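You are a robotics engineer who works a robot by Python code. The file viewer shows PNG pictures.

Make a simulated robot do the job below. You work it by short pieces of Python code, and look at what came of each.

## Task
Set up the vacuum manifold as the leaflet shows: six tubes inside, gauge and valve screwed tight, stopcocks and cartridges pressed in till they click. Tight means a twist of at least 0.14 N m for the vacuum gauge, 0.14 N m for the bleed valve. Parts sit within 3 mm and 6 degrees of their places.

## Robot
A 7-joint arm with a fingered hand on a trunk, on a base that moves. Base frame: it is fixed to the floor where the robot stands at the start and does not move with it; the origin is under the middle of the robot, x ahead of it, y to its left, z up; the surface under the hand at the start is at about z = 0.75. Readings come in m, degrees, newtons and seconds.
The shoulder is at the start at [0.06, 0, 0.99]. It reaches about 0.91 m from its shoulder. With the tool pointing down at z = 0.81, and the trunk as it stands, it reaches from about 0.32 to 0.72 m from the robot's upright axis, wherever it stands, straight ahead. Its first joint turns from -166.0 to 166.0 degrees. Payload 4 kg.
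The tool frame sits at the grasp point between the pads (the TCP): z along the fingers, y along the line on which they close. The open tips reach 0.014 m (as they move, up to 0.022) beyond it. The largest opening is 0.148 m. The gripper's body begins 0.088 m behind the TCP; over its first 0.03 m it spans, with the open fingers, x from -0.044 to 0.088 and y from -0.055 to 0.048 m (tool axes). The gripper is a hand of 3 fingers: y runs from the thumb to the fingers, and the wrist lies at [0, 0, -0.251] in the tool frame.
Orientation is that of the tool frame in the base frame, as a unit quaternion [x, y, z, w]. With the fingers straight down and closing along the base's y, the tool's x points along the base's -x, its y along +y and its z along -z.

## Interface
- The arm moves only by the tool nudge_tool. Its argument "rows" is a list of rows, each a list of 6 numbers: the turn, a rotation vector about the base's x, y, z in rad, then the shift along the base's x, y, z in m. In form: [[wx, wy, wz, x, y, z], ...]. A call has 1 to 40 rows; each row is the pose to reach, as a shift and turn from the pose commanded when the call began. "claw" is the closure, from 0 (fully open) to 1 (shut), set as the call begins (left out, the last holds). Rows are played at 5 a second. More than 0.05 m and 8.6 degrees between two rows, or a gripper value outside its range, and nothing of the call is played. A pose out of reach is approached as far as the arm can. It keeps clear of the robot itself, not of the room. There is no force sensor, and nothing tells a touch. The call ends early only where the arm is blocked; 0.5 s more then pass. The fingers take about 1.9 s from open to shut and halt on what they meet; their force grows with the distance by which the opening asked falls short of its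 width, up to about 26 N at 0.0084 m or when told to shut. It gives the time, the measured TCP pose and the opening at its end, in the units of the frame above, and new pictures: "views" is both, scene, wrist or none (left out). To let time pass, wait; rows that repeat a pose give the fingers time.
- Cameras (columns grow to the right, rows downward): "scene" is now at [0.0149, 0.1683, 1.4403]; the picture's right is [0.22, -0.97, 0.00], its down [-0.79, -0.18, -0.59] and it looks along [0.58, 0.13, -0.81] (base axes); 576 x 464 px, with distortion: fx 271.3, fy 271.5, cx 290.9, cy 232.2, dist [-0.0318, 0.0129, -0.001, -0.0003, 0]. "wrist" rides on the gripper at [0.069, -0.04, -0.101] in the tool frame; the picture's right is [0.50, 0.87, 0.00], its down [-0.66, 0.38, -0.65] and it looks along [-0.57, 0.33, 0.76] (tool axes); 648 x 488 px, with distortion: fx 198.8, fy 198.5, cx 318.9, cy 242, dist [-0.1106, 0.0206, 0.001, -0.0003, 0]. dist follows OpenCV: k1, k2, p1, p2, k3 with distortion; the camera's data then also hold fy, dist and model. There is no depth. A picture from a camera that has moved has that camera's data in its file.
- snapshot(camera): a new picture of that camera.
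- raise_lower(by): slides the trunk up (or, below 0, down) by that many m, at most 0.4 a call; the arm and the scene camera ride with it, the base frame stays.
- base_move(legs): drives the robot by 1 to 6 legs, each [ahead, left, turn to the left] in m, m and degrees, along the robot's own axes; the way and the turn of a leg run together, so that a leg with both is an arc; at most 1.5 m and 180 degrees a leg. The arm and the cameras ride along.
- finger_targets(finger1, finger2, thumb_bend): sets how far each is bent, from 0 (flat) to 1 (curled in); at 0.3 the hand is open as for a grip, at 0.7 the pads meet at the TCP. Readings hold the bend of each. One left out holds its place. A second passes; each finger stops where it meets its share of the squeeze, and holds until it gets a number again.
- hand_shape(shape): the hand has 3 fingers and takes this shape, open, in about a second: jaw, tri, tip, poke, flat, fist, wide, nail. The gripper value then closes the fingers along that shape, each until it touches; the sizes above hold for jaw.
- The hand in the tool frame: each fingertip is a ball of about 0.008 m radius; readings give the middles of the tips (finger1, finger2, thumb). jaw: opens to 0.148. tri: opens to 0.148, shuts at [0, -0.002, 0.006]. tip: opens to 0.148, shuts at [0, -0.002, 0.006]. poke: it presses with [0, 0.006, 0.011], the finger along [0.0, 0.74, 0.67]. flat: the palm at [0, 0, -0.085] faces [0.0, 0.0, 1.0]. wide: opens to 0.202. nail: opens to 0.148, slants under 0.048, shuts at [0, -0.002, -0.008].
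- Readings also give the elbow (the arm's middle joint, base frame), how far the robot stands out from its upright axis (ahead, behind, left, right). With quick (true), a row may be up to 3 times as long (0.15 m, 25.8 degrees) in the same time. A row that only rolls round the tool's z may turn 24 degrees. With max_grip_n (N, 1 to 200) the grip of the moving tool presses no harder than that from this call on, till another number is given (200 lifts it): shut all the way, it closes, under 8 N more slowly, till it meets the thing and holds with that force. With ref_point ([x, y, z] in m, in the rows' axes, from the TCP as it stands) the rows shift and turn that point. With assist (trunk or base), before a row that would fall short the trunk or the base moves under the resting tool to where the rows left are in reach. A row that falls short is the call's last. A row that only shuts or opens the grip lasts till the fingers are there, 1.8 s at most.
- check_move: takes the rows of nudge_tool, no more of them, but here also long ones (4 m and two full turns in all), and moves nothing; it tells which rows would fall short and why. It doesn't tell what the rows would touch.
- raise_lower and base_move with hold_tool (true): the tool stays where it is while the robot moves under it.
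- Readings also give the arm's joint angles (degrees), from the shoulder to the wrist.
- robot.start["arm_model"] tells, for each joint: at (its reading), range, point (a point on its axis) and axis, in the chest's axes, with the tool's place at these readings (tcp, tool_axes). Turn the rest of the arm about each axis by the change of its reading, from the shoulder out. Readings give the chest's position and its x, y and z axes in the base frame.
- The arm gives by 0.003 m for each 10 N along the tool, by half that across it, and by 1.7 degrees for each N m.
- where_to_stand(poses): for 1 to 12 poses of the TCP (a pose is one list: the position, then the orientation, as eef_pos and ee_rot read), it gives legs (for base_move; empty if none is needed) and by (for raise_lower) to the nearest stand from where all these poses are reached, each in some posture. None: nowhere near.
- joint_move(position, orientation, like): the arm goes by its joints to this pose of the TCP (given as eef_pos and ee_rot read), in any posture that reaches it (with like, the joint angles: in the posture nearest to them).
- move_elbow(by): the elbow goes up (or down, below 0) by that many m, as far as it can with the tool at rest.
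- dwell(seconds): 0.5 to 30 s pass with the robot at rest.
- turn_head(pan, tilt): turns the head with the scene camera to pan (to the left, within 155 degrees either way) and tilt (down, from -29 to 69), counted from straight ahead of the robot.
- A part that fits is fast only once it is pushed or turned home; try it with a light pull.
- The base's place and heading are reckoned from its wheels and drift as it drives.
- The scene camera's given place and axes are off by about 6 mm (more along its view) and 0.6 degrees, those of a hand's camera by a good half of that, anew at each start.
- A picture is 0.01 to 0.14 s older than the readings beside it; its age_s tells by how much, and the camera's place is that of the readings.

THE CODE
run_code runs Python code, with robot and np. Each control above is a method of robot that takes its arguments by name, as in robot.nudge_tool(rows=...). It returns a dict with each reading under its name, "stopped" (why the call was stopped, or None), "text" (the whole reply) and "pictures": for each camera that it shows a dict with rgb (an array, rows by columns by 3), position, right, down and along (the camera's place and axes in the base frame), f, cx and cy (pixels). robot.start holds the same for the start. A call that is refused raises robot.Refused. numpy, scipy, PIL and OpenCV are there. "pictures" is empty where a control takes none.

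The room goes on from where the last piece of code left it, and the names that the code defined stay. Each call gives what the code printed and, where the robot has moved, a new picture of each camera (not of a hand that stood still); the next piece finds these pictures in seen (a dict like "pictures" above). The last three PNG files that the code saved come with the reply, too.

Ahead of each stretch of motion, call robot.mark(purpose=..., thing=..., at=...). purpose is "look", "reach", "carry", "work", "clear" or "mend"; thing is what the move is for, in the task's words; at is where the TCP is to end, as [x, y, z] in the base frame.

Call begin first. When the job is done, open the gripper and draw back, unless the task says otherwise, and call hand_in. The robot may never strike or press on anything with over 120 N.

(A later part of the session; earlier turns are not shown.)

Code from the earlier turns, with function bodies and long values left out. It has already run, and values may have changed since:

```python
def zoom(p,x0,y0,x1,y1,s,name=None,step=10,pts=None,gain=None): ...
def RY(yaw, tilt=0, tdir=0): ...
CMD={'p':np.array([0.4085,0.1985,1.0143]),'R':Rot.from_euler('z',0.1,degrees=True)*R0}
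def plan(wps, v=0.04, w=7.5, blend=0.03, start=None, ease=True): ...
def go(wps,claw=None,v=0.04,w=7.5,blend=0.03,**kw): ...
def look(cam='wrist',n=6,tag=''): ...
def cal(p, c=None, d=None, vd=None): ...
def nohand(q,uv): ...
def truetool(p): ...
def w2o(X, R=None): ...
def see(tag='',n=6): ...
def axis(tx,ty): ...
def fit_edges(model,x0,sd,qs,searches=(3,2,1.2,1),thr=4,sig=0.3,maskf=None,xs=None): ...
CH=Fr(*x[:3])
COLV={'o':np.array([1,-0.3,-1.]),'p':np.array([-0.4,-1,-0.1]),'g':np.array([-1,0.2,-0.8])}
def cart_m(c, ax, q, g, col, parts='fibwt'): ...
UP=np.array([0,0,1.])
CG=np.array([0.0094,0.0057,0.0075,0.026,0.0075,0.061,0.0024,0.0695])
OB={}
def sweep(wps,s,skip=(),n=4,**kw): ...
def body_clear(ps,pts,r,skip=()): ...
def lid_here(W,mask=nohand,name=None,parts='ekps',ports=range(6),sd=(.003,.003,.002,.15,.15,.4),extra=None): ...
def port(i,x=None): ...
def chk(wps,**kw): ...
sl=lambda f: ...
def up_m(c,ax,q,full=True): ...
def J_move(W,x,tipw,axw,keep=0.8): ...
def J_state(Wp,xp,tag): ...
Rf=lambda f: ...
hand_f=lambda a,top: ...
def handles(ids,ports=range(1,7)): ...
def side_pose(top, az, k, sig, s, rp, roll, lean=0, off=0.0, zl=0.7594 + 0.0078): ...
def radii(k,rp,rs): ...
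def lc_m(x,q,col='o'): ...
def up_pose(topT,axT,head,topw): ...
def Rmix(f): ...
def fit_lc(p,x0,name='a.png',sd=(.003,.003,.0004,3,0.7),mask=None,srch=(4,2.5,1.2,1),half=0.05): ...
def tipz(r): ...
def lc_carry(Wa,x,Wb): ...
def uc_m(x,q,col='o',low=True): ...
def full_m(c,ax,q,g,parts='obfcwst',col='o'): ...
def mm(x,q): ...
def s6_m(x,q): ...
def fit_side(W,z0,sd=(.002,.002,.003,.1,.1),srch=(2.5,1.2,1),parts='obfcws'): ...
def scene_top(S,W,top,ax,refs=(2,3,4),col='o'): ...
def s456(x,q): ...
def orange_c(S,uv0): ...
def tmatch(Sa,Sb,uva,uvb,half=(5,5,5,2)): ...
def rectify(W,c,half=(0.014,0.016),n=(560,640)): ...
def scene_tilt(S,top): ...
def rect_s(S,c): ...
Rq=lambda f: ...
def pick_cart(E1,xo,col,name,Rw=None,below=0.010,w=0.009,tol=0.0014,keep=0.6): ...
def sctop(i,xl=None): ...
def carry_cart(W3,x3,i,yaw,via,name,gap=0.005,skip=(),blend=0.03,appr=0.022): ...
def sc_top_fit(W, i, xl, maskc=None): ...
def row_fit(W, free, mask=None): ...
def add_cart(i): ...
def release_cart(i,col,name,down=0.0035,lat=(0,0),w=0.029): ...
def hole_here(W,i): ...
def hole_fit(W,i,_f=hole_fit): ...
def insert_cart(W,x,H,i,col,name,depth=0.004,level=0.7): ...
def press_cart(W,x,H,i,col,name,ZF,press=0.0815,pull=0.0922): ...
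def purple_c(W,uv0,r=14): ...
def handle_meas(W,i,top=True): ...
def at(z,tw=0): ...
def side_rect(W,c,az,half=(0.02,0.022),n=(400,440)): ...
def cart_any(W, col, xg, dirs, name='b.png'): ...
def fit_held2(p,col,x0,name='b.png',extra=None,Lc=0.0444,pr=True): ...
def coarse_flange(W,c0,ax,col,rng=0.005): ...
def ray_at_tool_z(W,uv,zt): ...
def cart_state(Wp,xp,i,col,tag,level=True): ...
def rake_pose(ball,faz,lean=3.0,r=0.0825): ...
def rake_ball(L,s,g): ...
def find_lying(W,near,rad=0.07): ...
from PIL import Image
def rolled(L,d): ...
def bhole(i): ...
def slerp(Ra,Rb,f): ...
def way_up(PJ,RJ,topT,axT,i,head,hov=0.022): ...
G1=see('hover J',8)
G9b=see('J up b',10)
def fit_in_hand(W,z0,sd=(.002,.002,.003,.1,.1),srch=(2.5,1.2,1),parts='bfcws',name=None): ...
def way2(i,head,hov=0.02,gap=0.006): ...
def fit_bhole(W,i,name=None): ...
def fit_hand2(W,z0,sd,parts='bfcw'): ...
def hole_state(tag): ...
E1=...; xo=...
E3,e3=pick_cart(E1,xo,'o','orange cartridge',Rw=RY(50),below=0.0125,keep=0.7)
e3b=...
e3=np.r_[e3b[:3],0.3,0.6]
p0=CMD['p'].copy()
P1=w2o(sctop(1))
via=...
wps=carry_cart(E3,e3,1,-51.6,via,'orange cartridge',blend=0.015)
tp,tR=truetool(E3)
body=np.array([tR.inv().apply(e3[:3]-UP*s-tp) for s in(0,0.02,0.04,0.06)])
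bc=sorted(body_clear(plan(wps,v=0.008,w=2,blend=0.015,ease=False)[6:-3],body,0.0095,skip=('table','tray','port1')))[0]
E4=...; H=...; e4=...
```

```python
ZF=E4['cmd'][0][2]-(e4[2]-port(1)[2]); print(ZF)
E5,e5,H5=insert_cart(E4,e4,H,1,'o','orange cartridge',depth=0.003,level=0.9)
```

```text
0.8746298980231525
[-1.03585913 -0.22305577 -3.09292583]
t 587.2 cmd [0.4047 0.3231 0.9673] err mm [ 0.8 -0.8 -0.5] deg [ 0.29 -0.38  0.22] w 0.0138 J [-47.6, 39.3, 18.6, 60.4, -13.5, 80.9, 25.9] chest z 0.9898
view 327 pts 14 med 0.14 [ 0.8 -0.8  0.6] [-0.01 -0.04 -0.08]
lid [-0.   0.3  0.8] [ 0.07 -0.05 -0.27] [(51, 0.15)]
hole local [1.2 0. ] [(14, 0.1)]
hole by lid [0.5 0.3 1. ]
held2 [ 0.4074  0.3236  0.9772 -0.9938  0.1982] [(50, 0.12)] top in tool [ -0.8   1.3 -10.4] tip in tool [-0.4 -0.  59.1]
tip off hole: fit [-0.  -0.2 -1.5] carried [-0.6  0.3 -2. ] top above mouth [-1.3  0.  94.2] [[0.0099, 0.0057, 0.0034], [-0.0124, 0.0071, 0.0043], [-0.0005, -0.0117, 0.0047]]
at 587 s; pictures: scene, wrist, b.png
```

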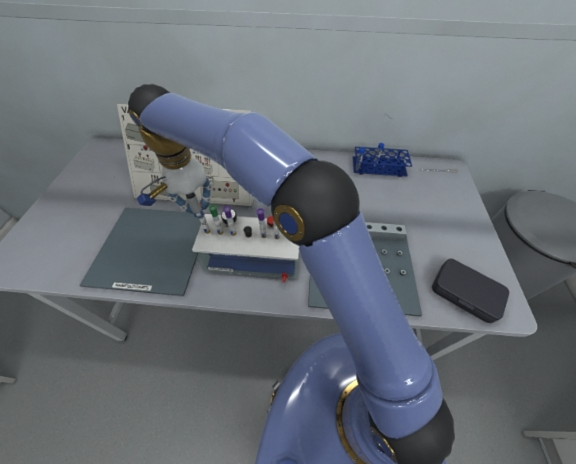

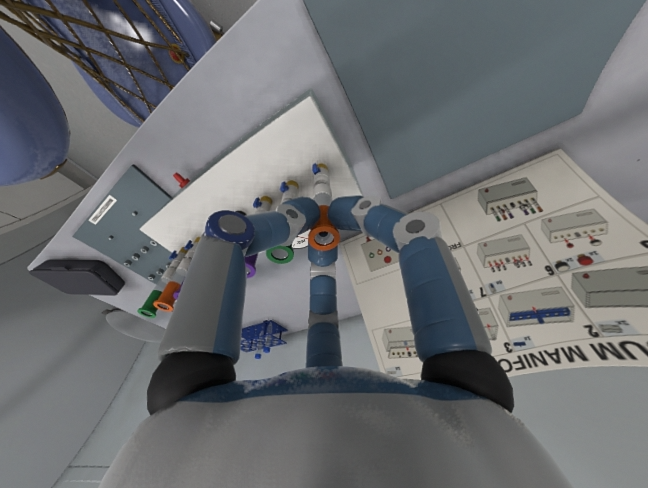

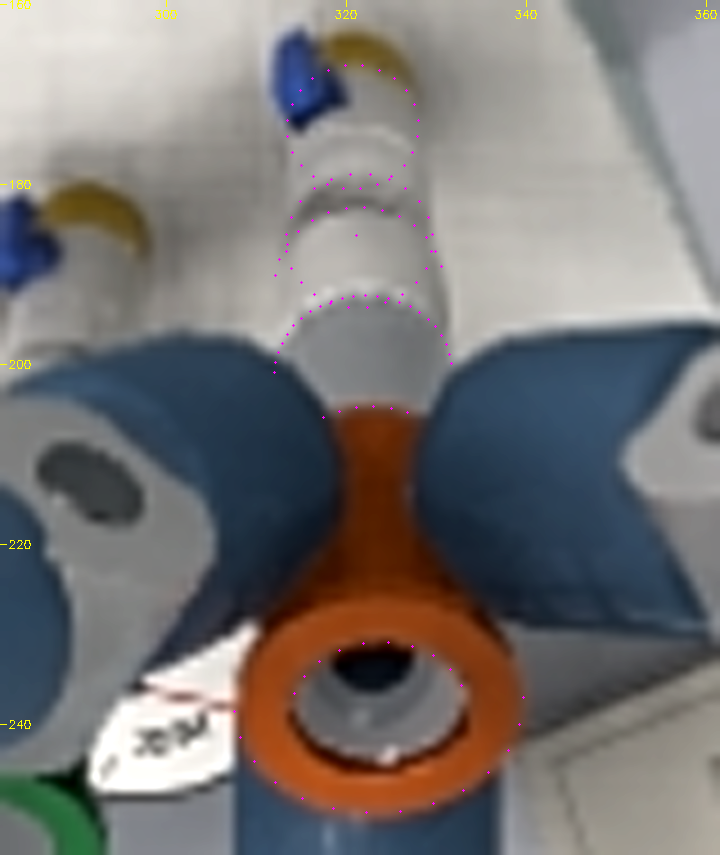

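```python
E6,e6,H6=press_cart(E5,e5,H5,1,'o','orange cartridge',ZF,press=0.0815,pull=0.0925)
```

```text
press by 11.2
t 588.3 cmd [0.4055 0.3231 0.9561] err mm [ 1.4 -1.6  3.2] deg [ 0.4  -0.43  0.22] w 0.0144 J [-47.3, 39.2, 18.6, 62.1, -13.5, 79.2, 26.0] chest z 0.9882
[[0.0099, 0.0057, 0.0034], [-0.0117, 0.0072, 0.004], [0.0001, -0.011, 0.0038]]
t 589.2 cmd [0.4055 0.3231 0.9671] err mm [-0.7 -0.2 -3.2] deg [ 0.35 -0.28  0.07] w 0.0143 J [-47.5, 39.2, 18.6, 60.9, -13.4, 80.5, 25.8] chest z 0.988
view 329 pts 14 med 0.13 [-0.2 -0.3 -0.1] [ 0.03 -0.05 -0.11]
lid [0.1 0.5 2.9] [ 1.61  0.69 -0.23] [(49, 0.12)]
hole by lid [0.7 0.3 6. ]
held2 [ 0.4084  0.3229  0.975  -0.3824 -0.1524] [(53, 0.12)] top in tool [ -1.1   1.5 -10.2] tip in tool [ 0.2 -0.1 59.3]
tip off hole: fit [ 0.4 -0.5 -9.4] carried [ 0.8 -0.9 -9.3] top above mouth [-0.1 -0.7 86.2] [[0.0099, 0.0057, 0.0034], [-0.0116, 0.0069, 0.0041], [0.0001, -0.011, 0.0038]]
at 589 s; pictures: scene, wrist, b.png, a.png
```

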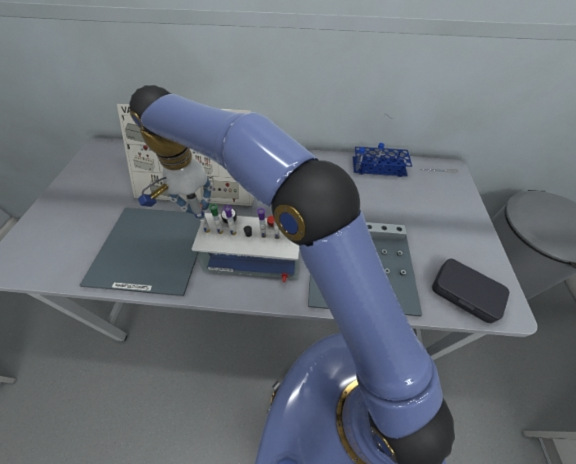

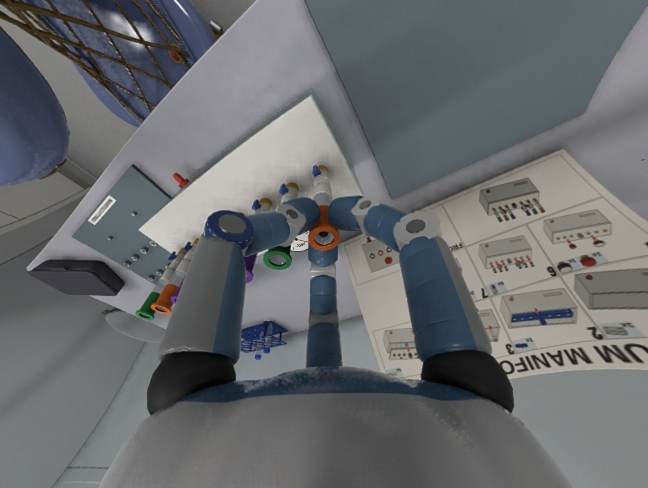

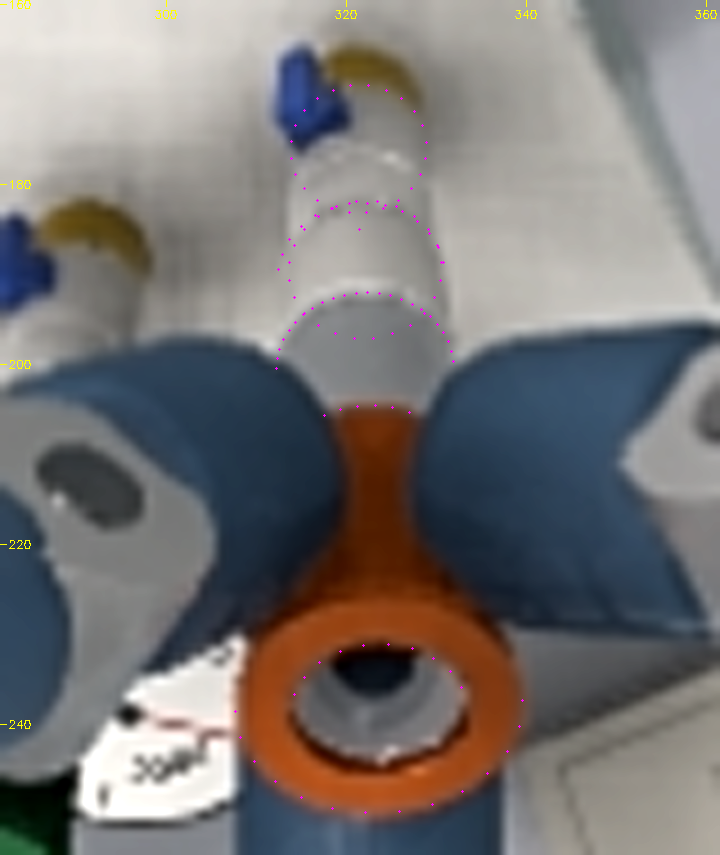

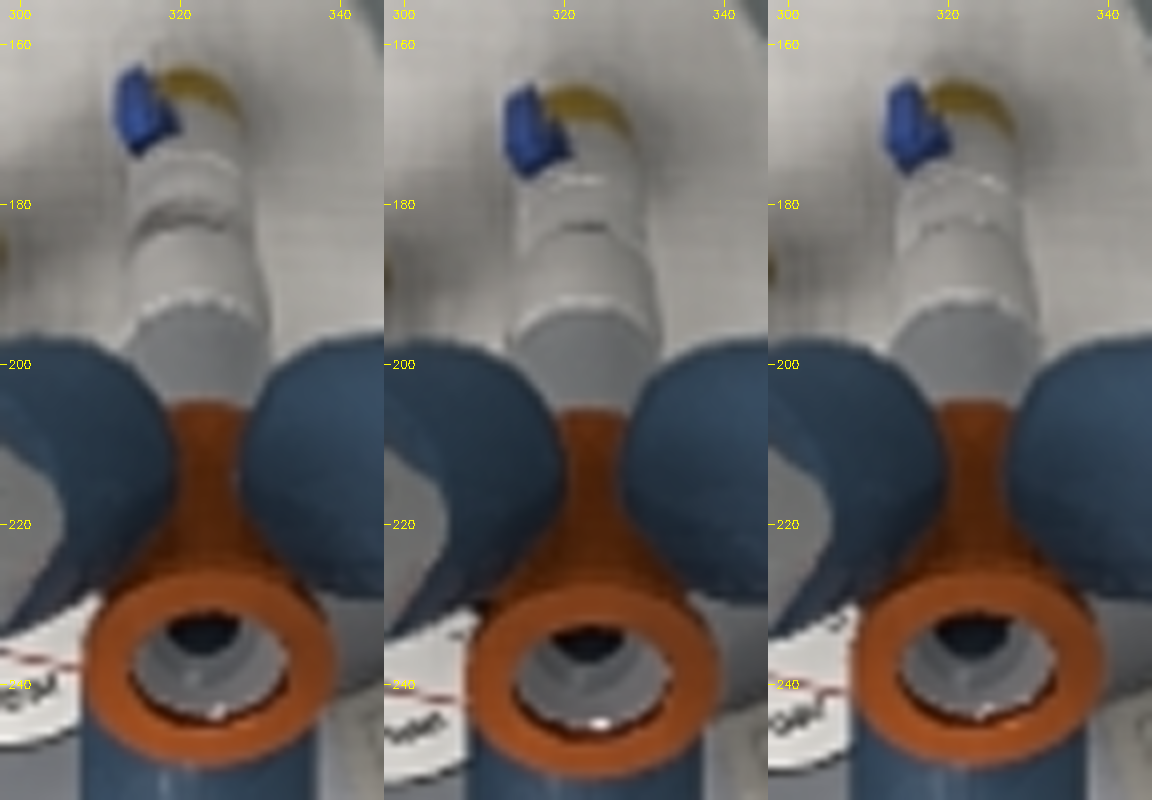

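```python
ok,E7,e7=release_cart(1,'o','orange cartridge',down=0.006,lat=(0,0.0003))
```

```text
let go [[0.0189, 0.0107, 0.0056], [-0.0195, 0.0111, 0.006], [0.0003, -0.0224, 0.0062]] 0.0222
view 330 pts 16 med 0.13 [ 1.3 -0.5  0.7] [ 0.02 -0.08 -0.06]
lid [-0.3  1.2  1. ] [ 1.    0.59 -0.37] [(41, 0.15)]
cart [0.4084 0.3233 0.9712] [(71, 0.24)] in tool [ -1.1   1.7 -11.3] err [ 1.4 -1.  -1.3]
True top above mouth [ 0.1 -1.2 85.6]
at 592 s; pictures: scene, wrist, c.png
```

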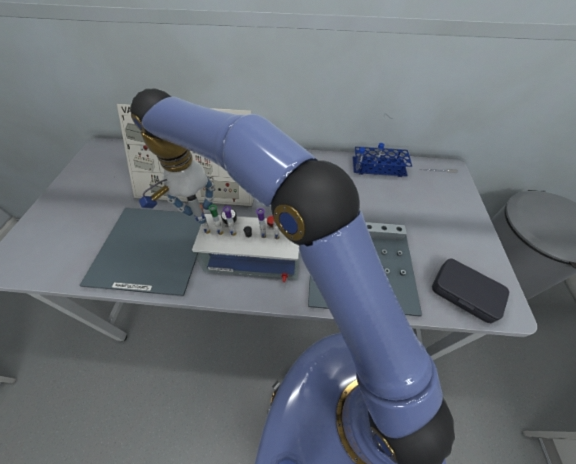

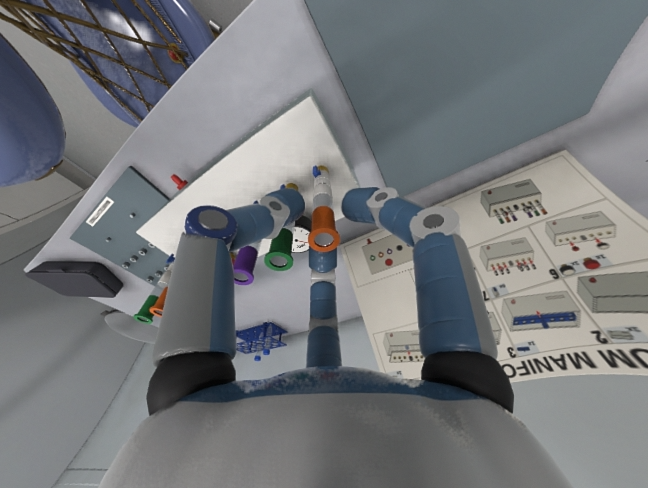

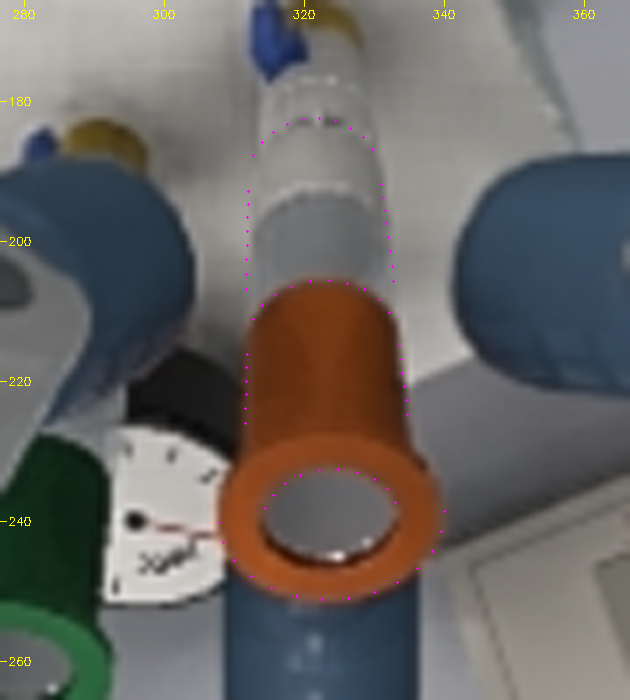

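```python
tp,tR=truetool(E7); lat=(e7-tp)[:2]; p0=CMD['p'].copy(); R=CMD['R']
wps=[(p0+np.r_[lat*0.8,0.008],R,0.01),(p0+np.r_[lat,0.035],R,0.02),(p0+np.r_[lat+[-0.005,-0.005],0.065],R)]
sweep(wps,0.0225,blend=0.005)
robot.mark(purpose='clear',thing='orange cartridge',at=wps[-1][0].round(3).tolist())
go(wps,blend=0.005)
E8=see('after last',10); xl=lid_here(E8,nohand,None,sd=(.003,.003,.003,.5,.5,.4)); xl2=lid_here(E8,nohand,None,sd=(.003,.003,.0005,.08,.15,.4))
Image.fromarray(E8['rgb']).resize((1296,976),Image.LANCZOS).save('w.png')
```

```text
[(3.5, 'f1', 'f2tip', 0.0), (5.2, 'c1', 'f2tip', 0.0), (13.1, 'f2', 'f2tip', 0.0), (15.0, 'c2', 'f2tip', 0.0)]
t 593.0 cmd [0.4021 0.3185 1.0261] err mm [ 1.  -1.  -0.2] deg [ 0.29 -0.38  0.22] w 0.0284 J [-48.5, 38.4, 18.6, 51.2, -13.1, 90.7, 24.7] chest z 0.9881
view 331 pts 14 med 0.17 [ 0.7 -0.1 -0. ] [ 0.01 -0.06 -0.05]
lid [ 0.2 -0.3  0.5] [-0.11  0.16 -0.28] [(64, 0.12)]
lid [ 0.2 -0.3  0.2] [-0.    0.02 -0.28] [(64, 0.13)]
at 593 s; pictures: scene, wrist, w.png
```

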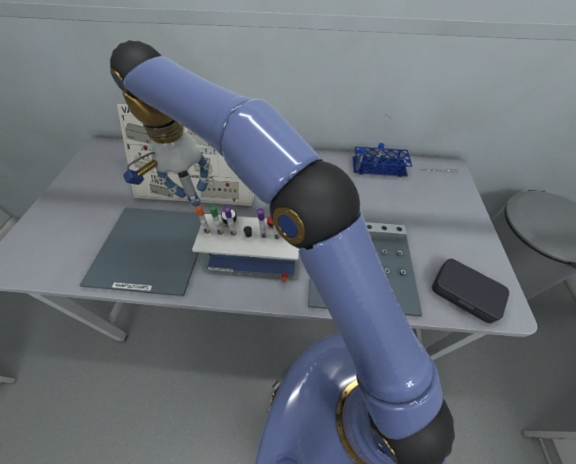

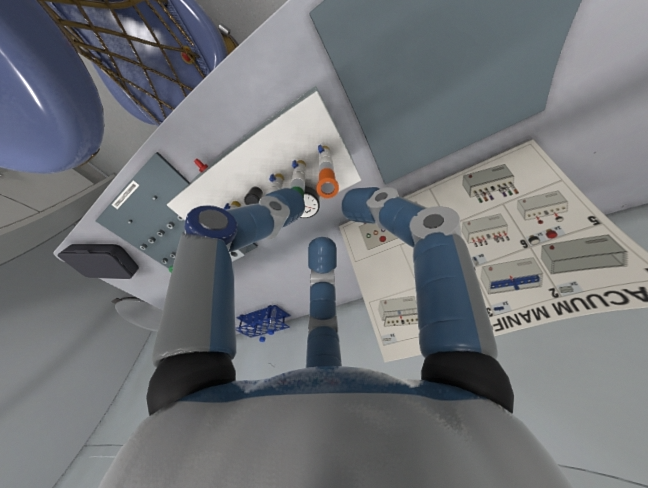

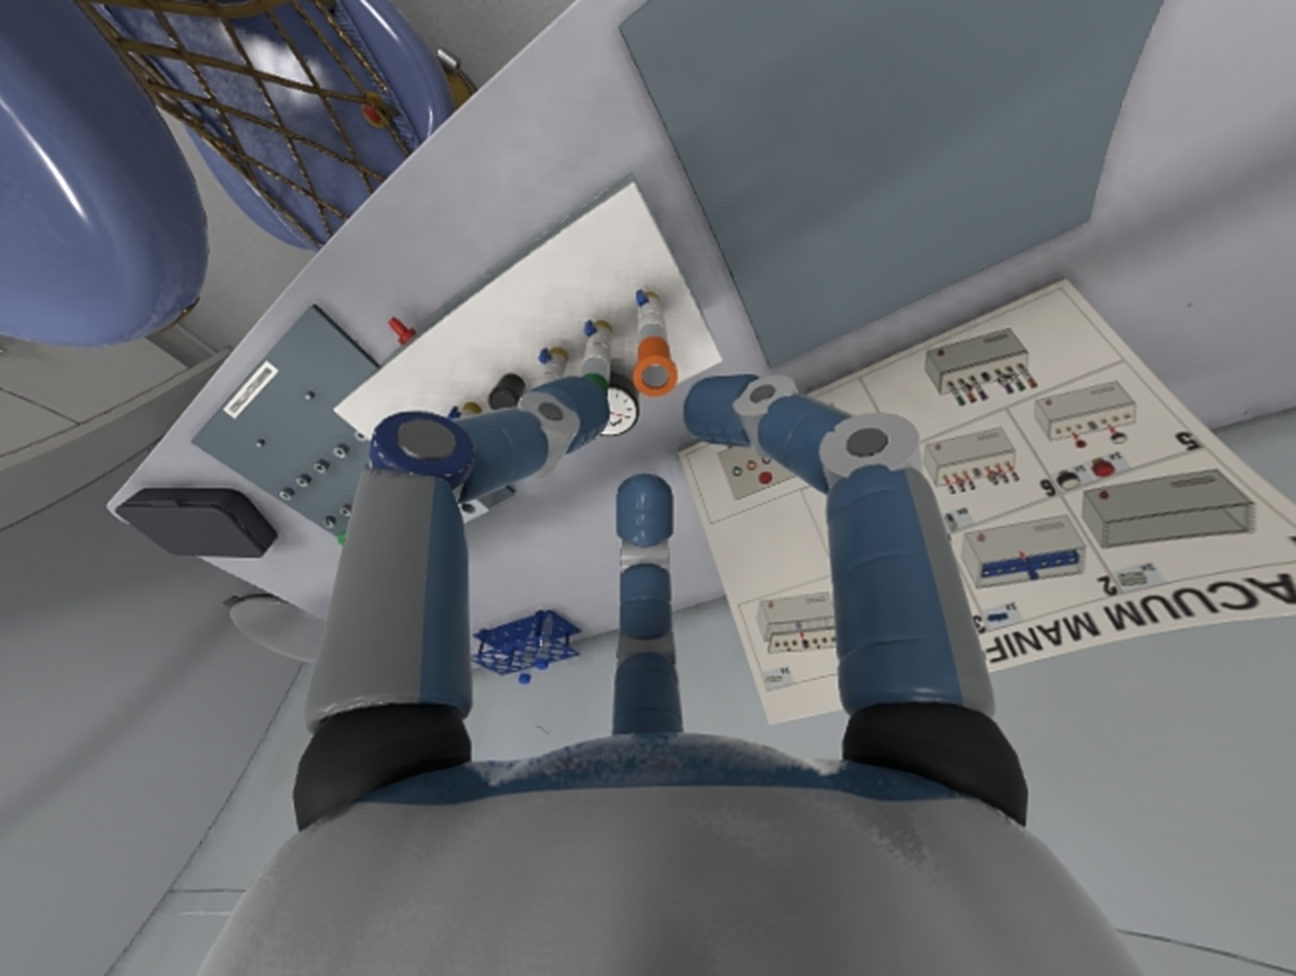

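```python
pf=w2o(np.array([0.295,0.13,1.05])); Rf=RY(-10)
wps=[(CMD['p']+np.array([-0.04,-0.04,0.022]),slerp(CMD['R'],Rf,0.2)),(pf,Rf)]
sweep(wps,0.082); t=chk(wps); print(t[:200])
if t.startswith('every'):
    robot.mark(purpose='clear',thing='vacuum manifold',at=pf.round(3).tolist())
    r=go(wps,claw=0.0)
    Z1=see('final',12); ZS=look('scene',12)
    xl=lid_here(Z1,nohand,None,sd=(.003,.003,.003,.5,.5,.4))
    zoom(Z1,160,110,490,330,4,'a.png',40)
    zoom(ZS,170,180,330,300,7,'b.png',20)
```

```text
[(62.4, 'f3', 'f2tip', 0.18), (63.5, 'c3', 'f2tip', 0.21), (64.2, 'f2', 'f2tip', 0.08), (65.8, 'c2', 'f2tip', 0.08)]
every row is in reach
fingertips at the last pose, as now bent (base frame): [[0.278, 0.143, 1.043], [0.316, 0.136, 1.043], [0.291, 0.107, 1.043]]
t 595.2 cmd [0.2941 0.1298 1.05  ] err mm [ 1.   0.8 -1.7] deg [0.7  0.05 0.36] w 0.1476 J [-27.4, -3.2, 25.4, 104.2, 1.8, 78.1, -27.9] chest z 0.9881
view 332 pts 29 med 0.13 [ 0.5 -0.1  0.7] [ 0.08 -0.07 -0.11]
lid [ 0.5  0.9 -0.4] [-0.2  -0.16 -0.38] [(173, 0.13)]
at 595 s; pictures: scene, wrist, a.png, b.png
```

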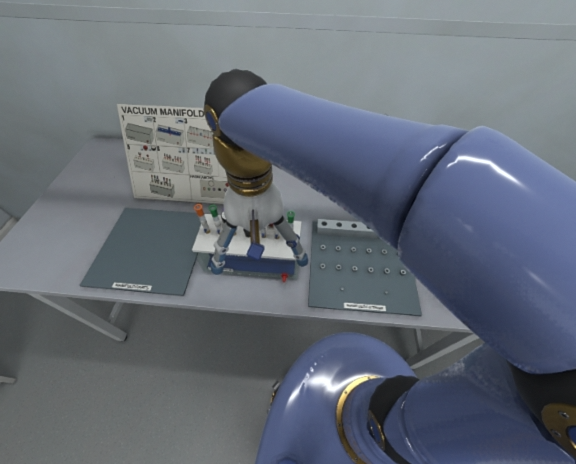

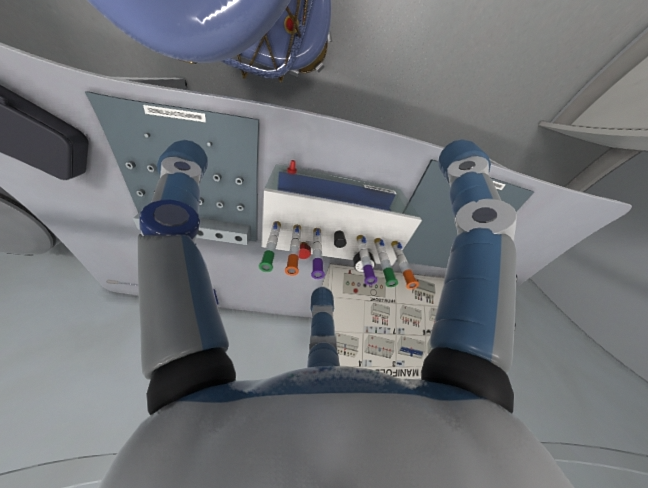

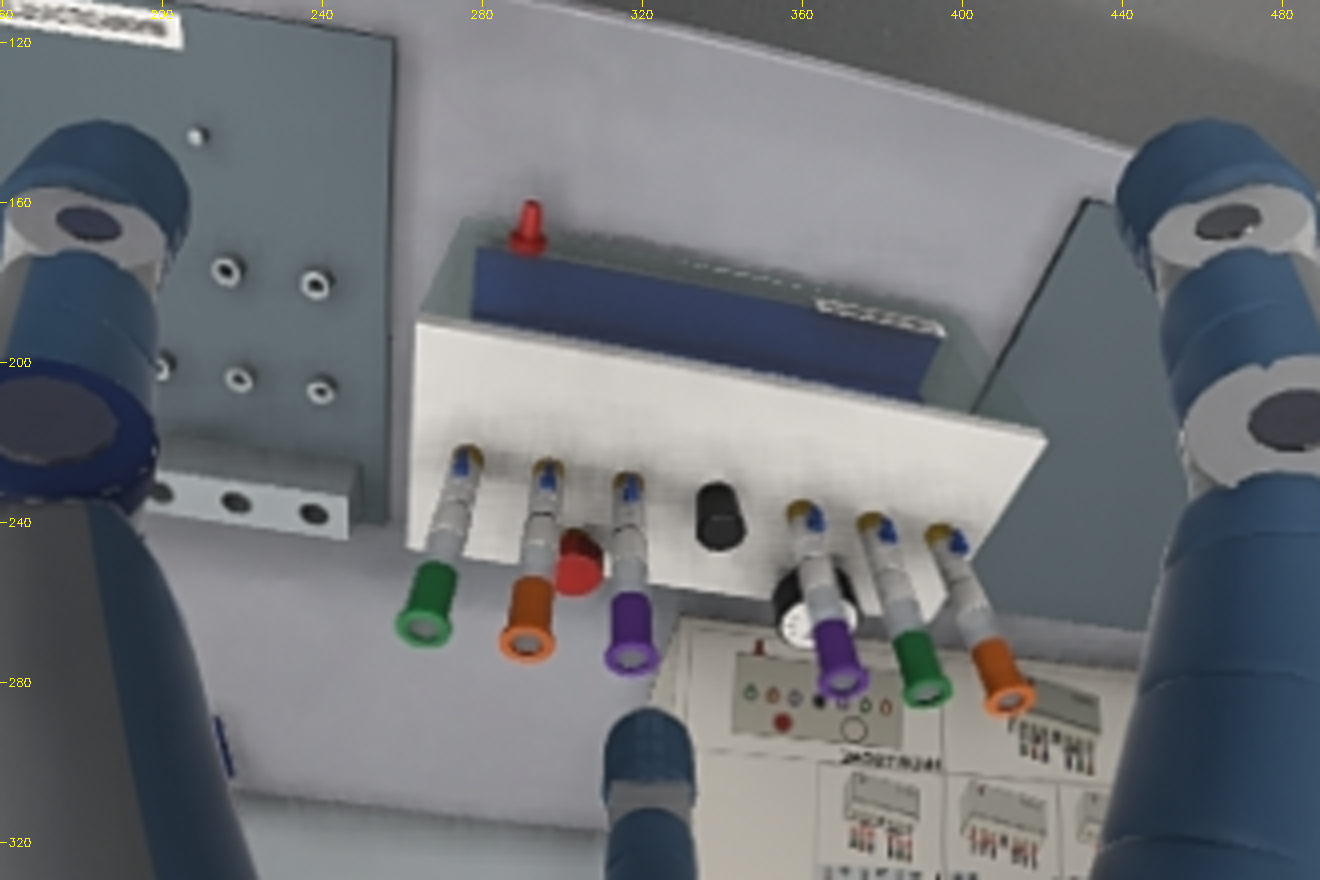

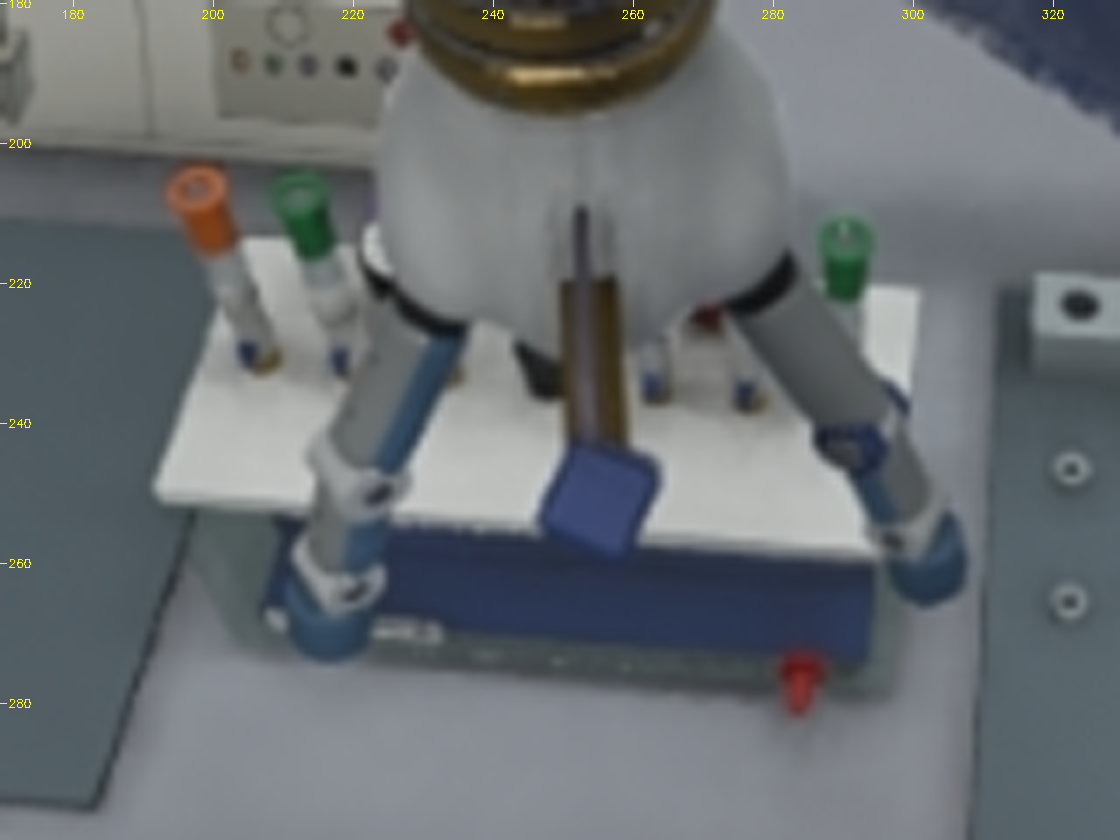

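```python
q=cal(Z1); print(COLV.keys())
for i,col in zip(range(1,7),'ogppog'):
    X=port(i,xl)+UP*0.0883
    x,s,st=fit_edges(lambda x,q:cart_m(x[:3],axis(x[3],x[4]),q,CG,col,'fib'),np.r_[X,0,0],[.002,.002,.002,2,2],[q],searches=(2.5,1.2,1),thr=5)
    print(i,col,((x[:3]-port(i,xl))*1000).round(1),x[3:].round(1),st)
print('lid in chamber frame',(CH.l(xl[:3])*1000).round(1),xl[3:].round(2))
Image.fromarray(np.ascontiguousarray(zoom(Z1,255,205,425,295,8,None,None)[::-1,::-1])).save('a.png')
zoom(G1,335,170,600,400,5,'b.png',40,gain=1)
zoom(G9b,335,170,600,400,5,'c.png',40,gain=1);
```

```text
dict_keys(['o', 'p', 'g'])
1 o [-0.2 -0.1 89. ] [ 0.  -0.3] [(46, 0.13)]
2 g [ 2.1  1.4 87.6] [0.7 0.2] [(46, 0.12)]
3 p [ 0.6  1.2 86.3] [-5.1 -2. ] [(46, 0.18)]
4 p [-1.1  0.3 88.8] [-5.1 -2.2] [(45, 0.13)]
5 o [ 1.3 -0.2 88.4] [1.5 0.5] [(46, 0.13)]
6 g [ 1.8 -0.5 87.3] [ 0.9 -0.3] [(46, 0.12)]
lid in chamber frame [-7.000e-01  5.000e-01  8.726e+02] [-0.2  -0.16  7.97]
at 595 s; pictures: a.png, b.png, c.png
```

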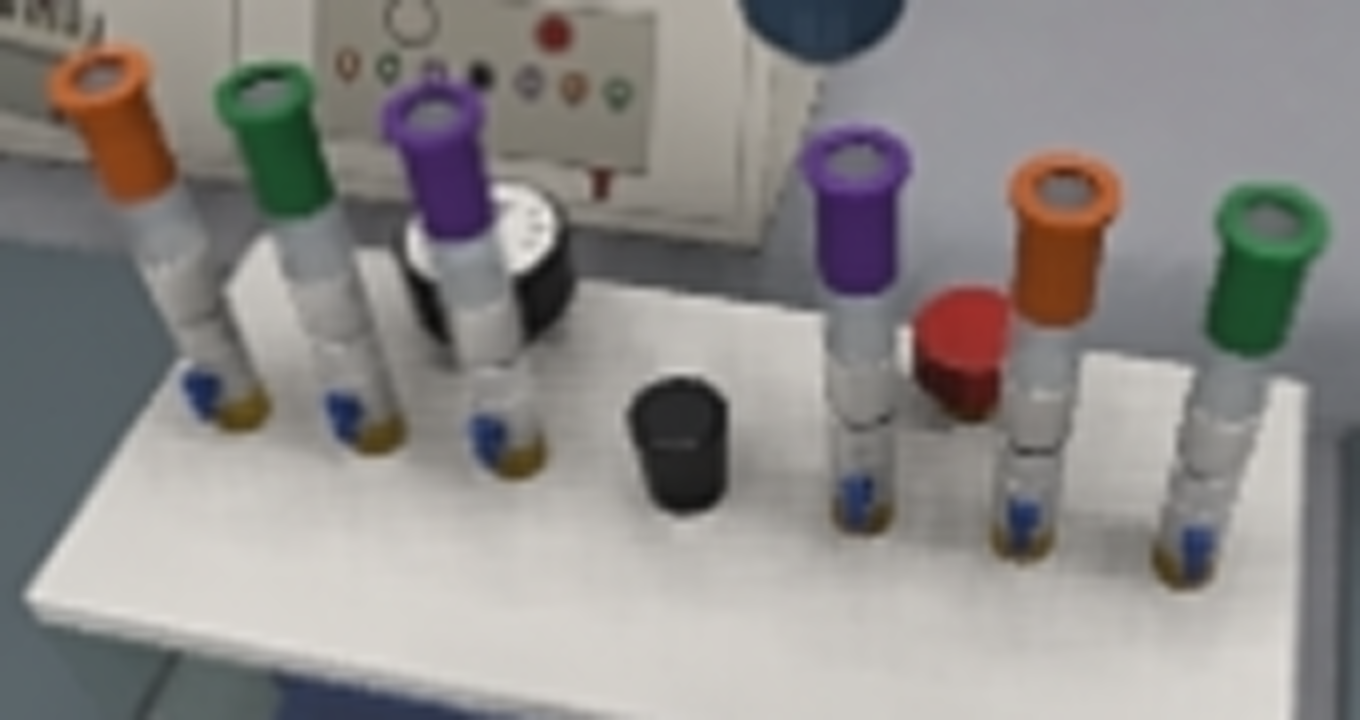

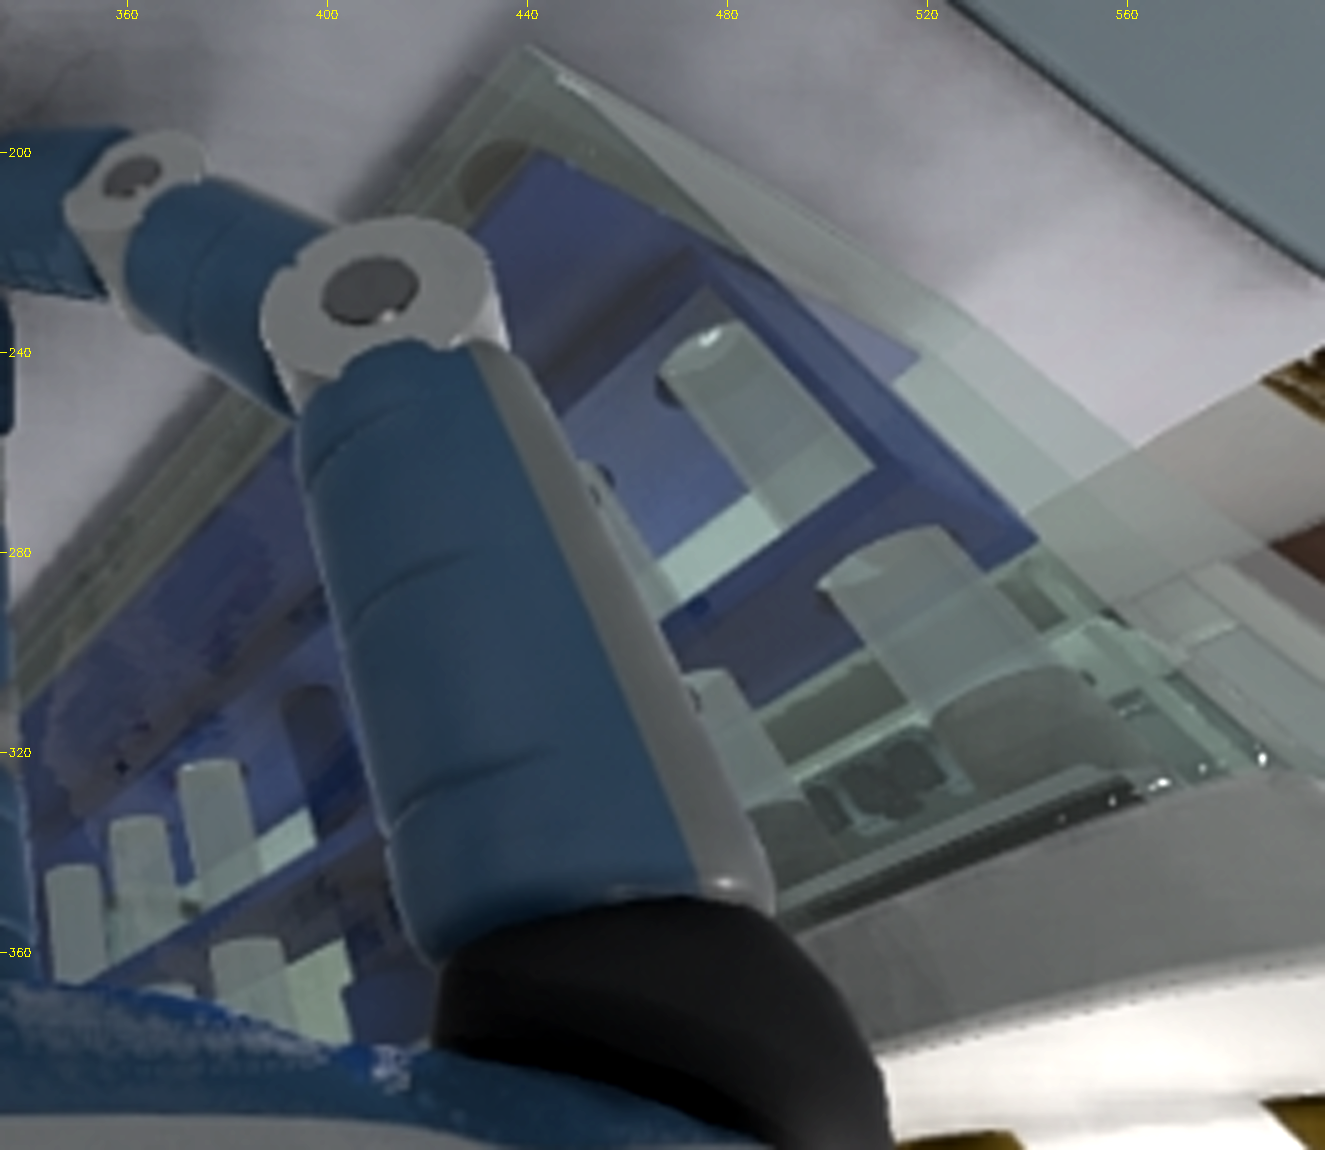

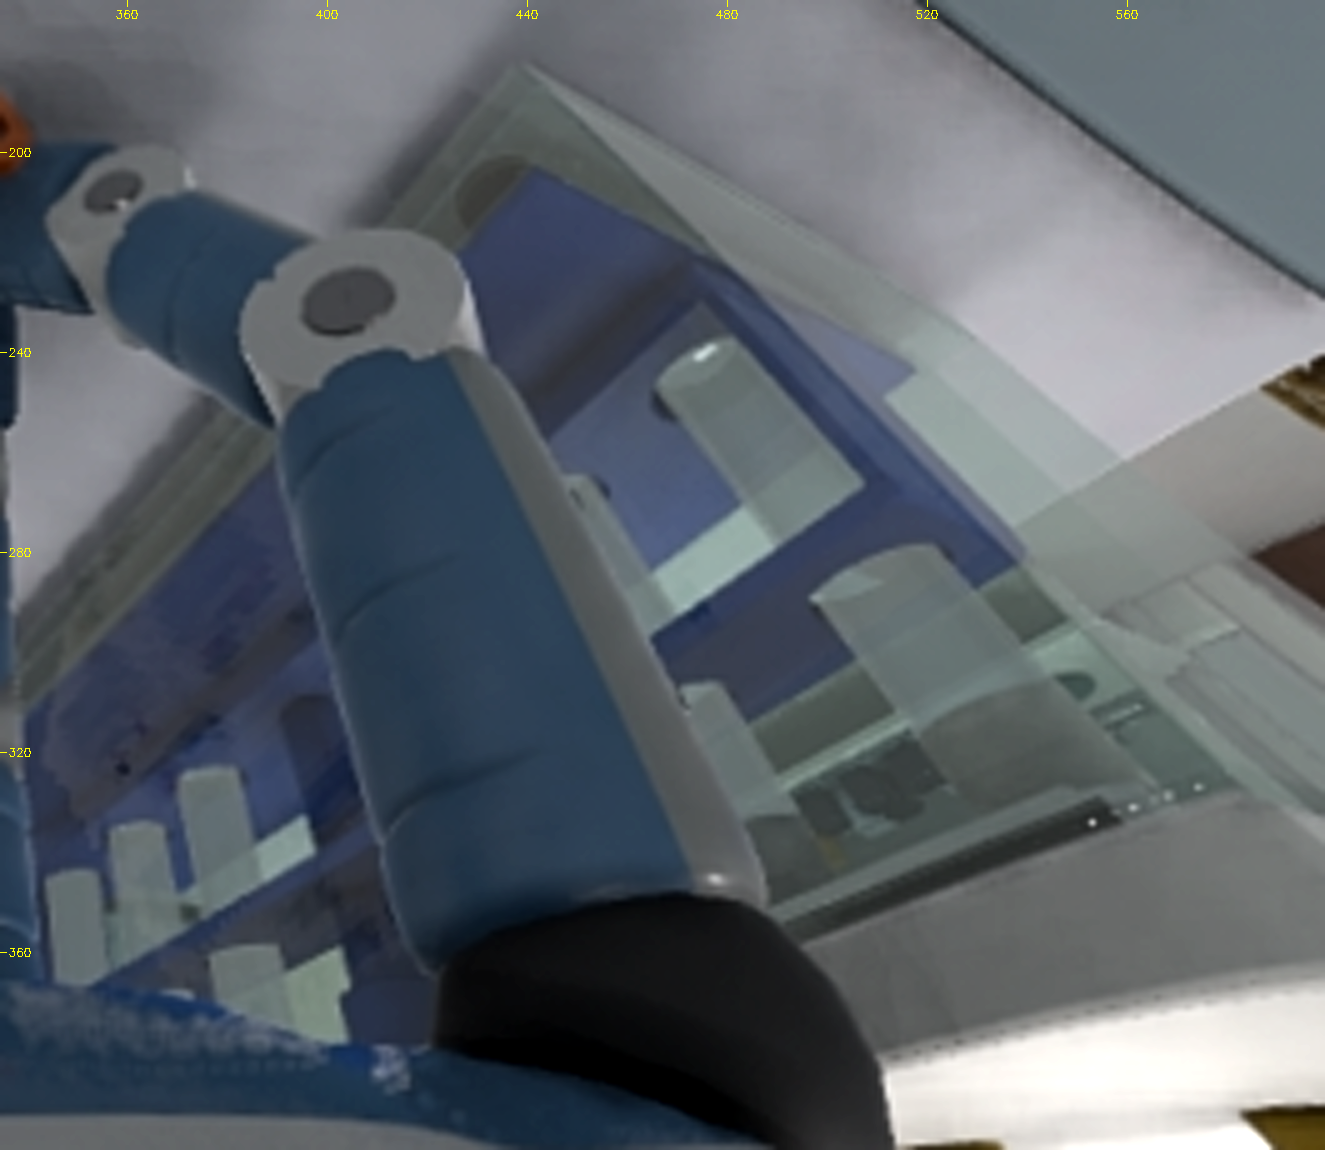

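Request:
hand_in()

```text
Handed in.
```

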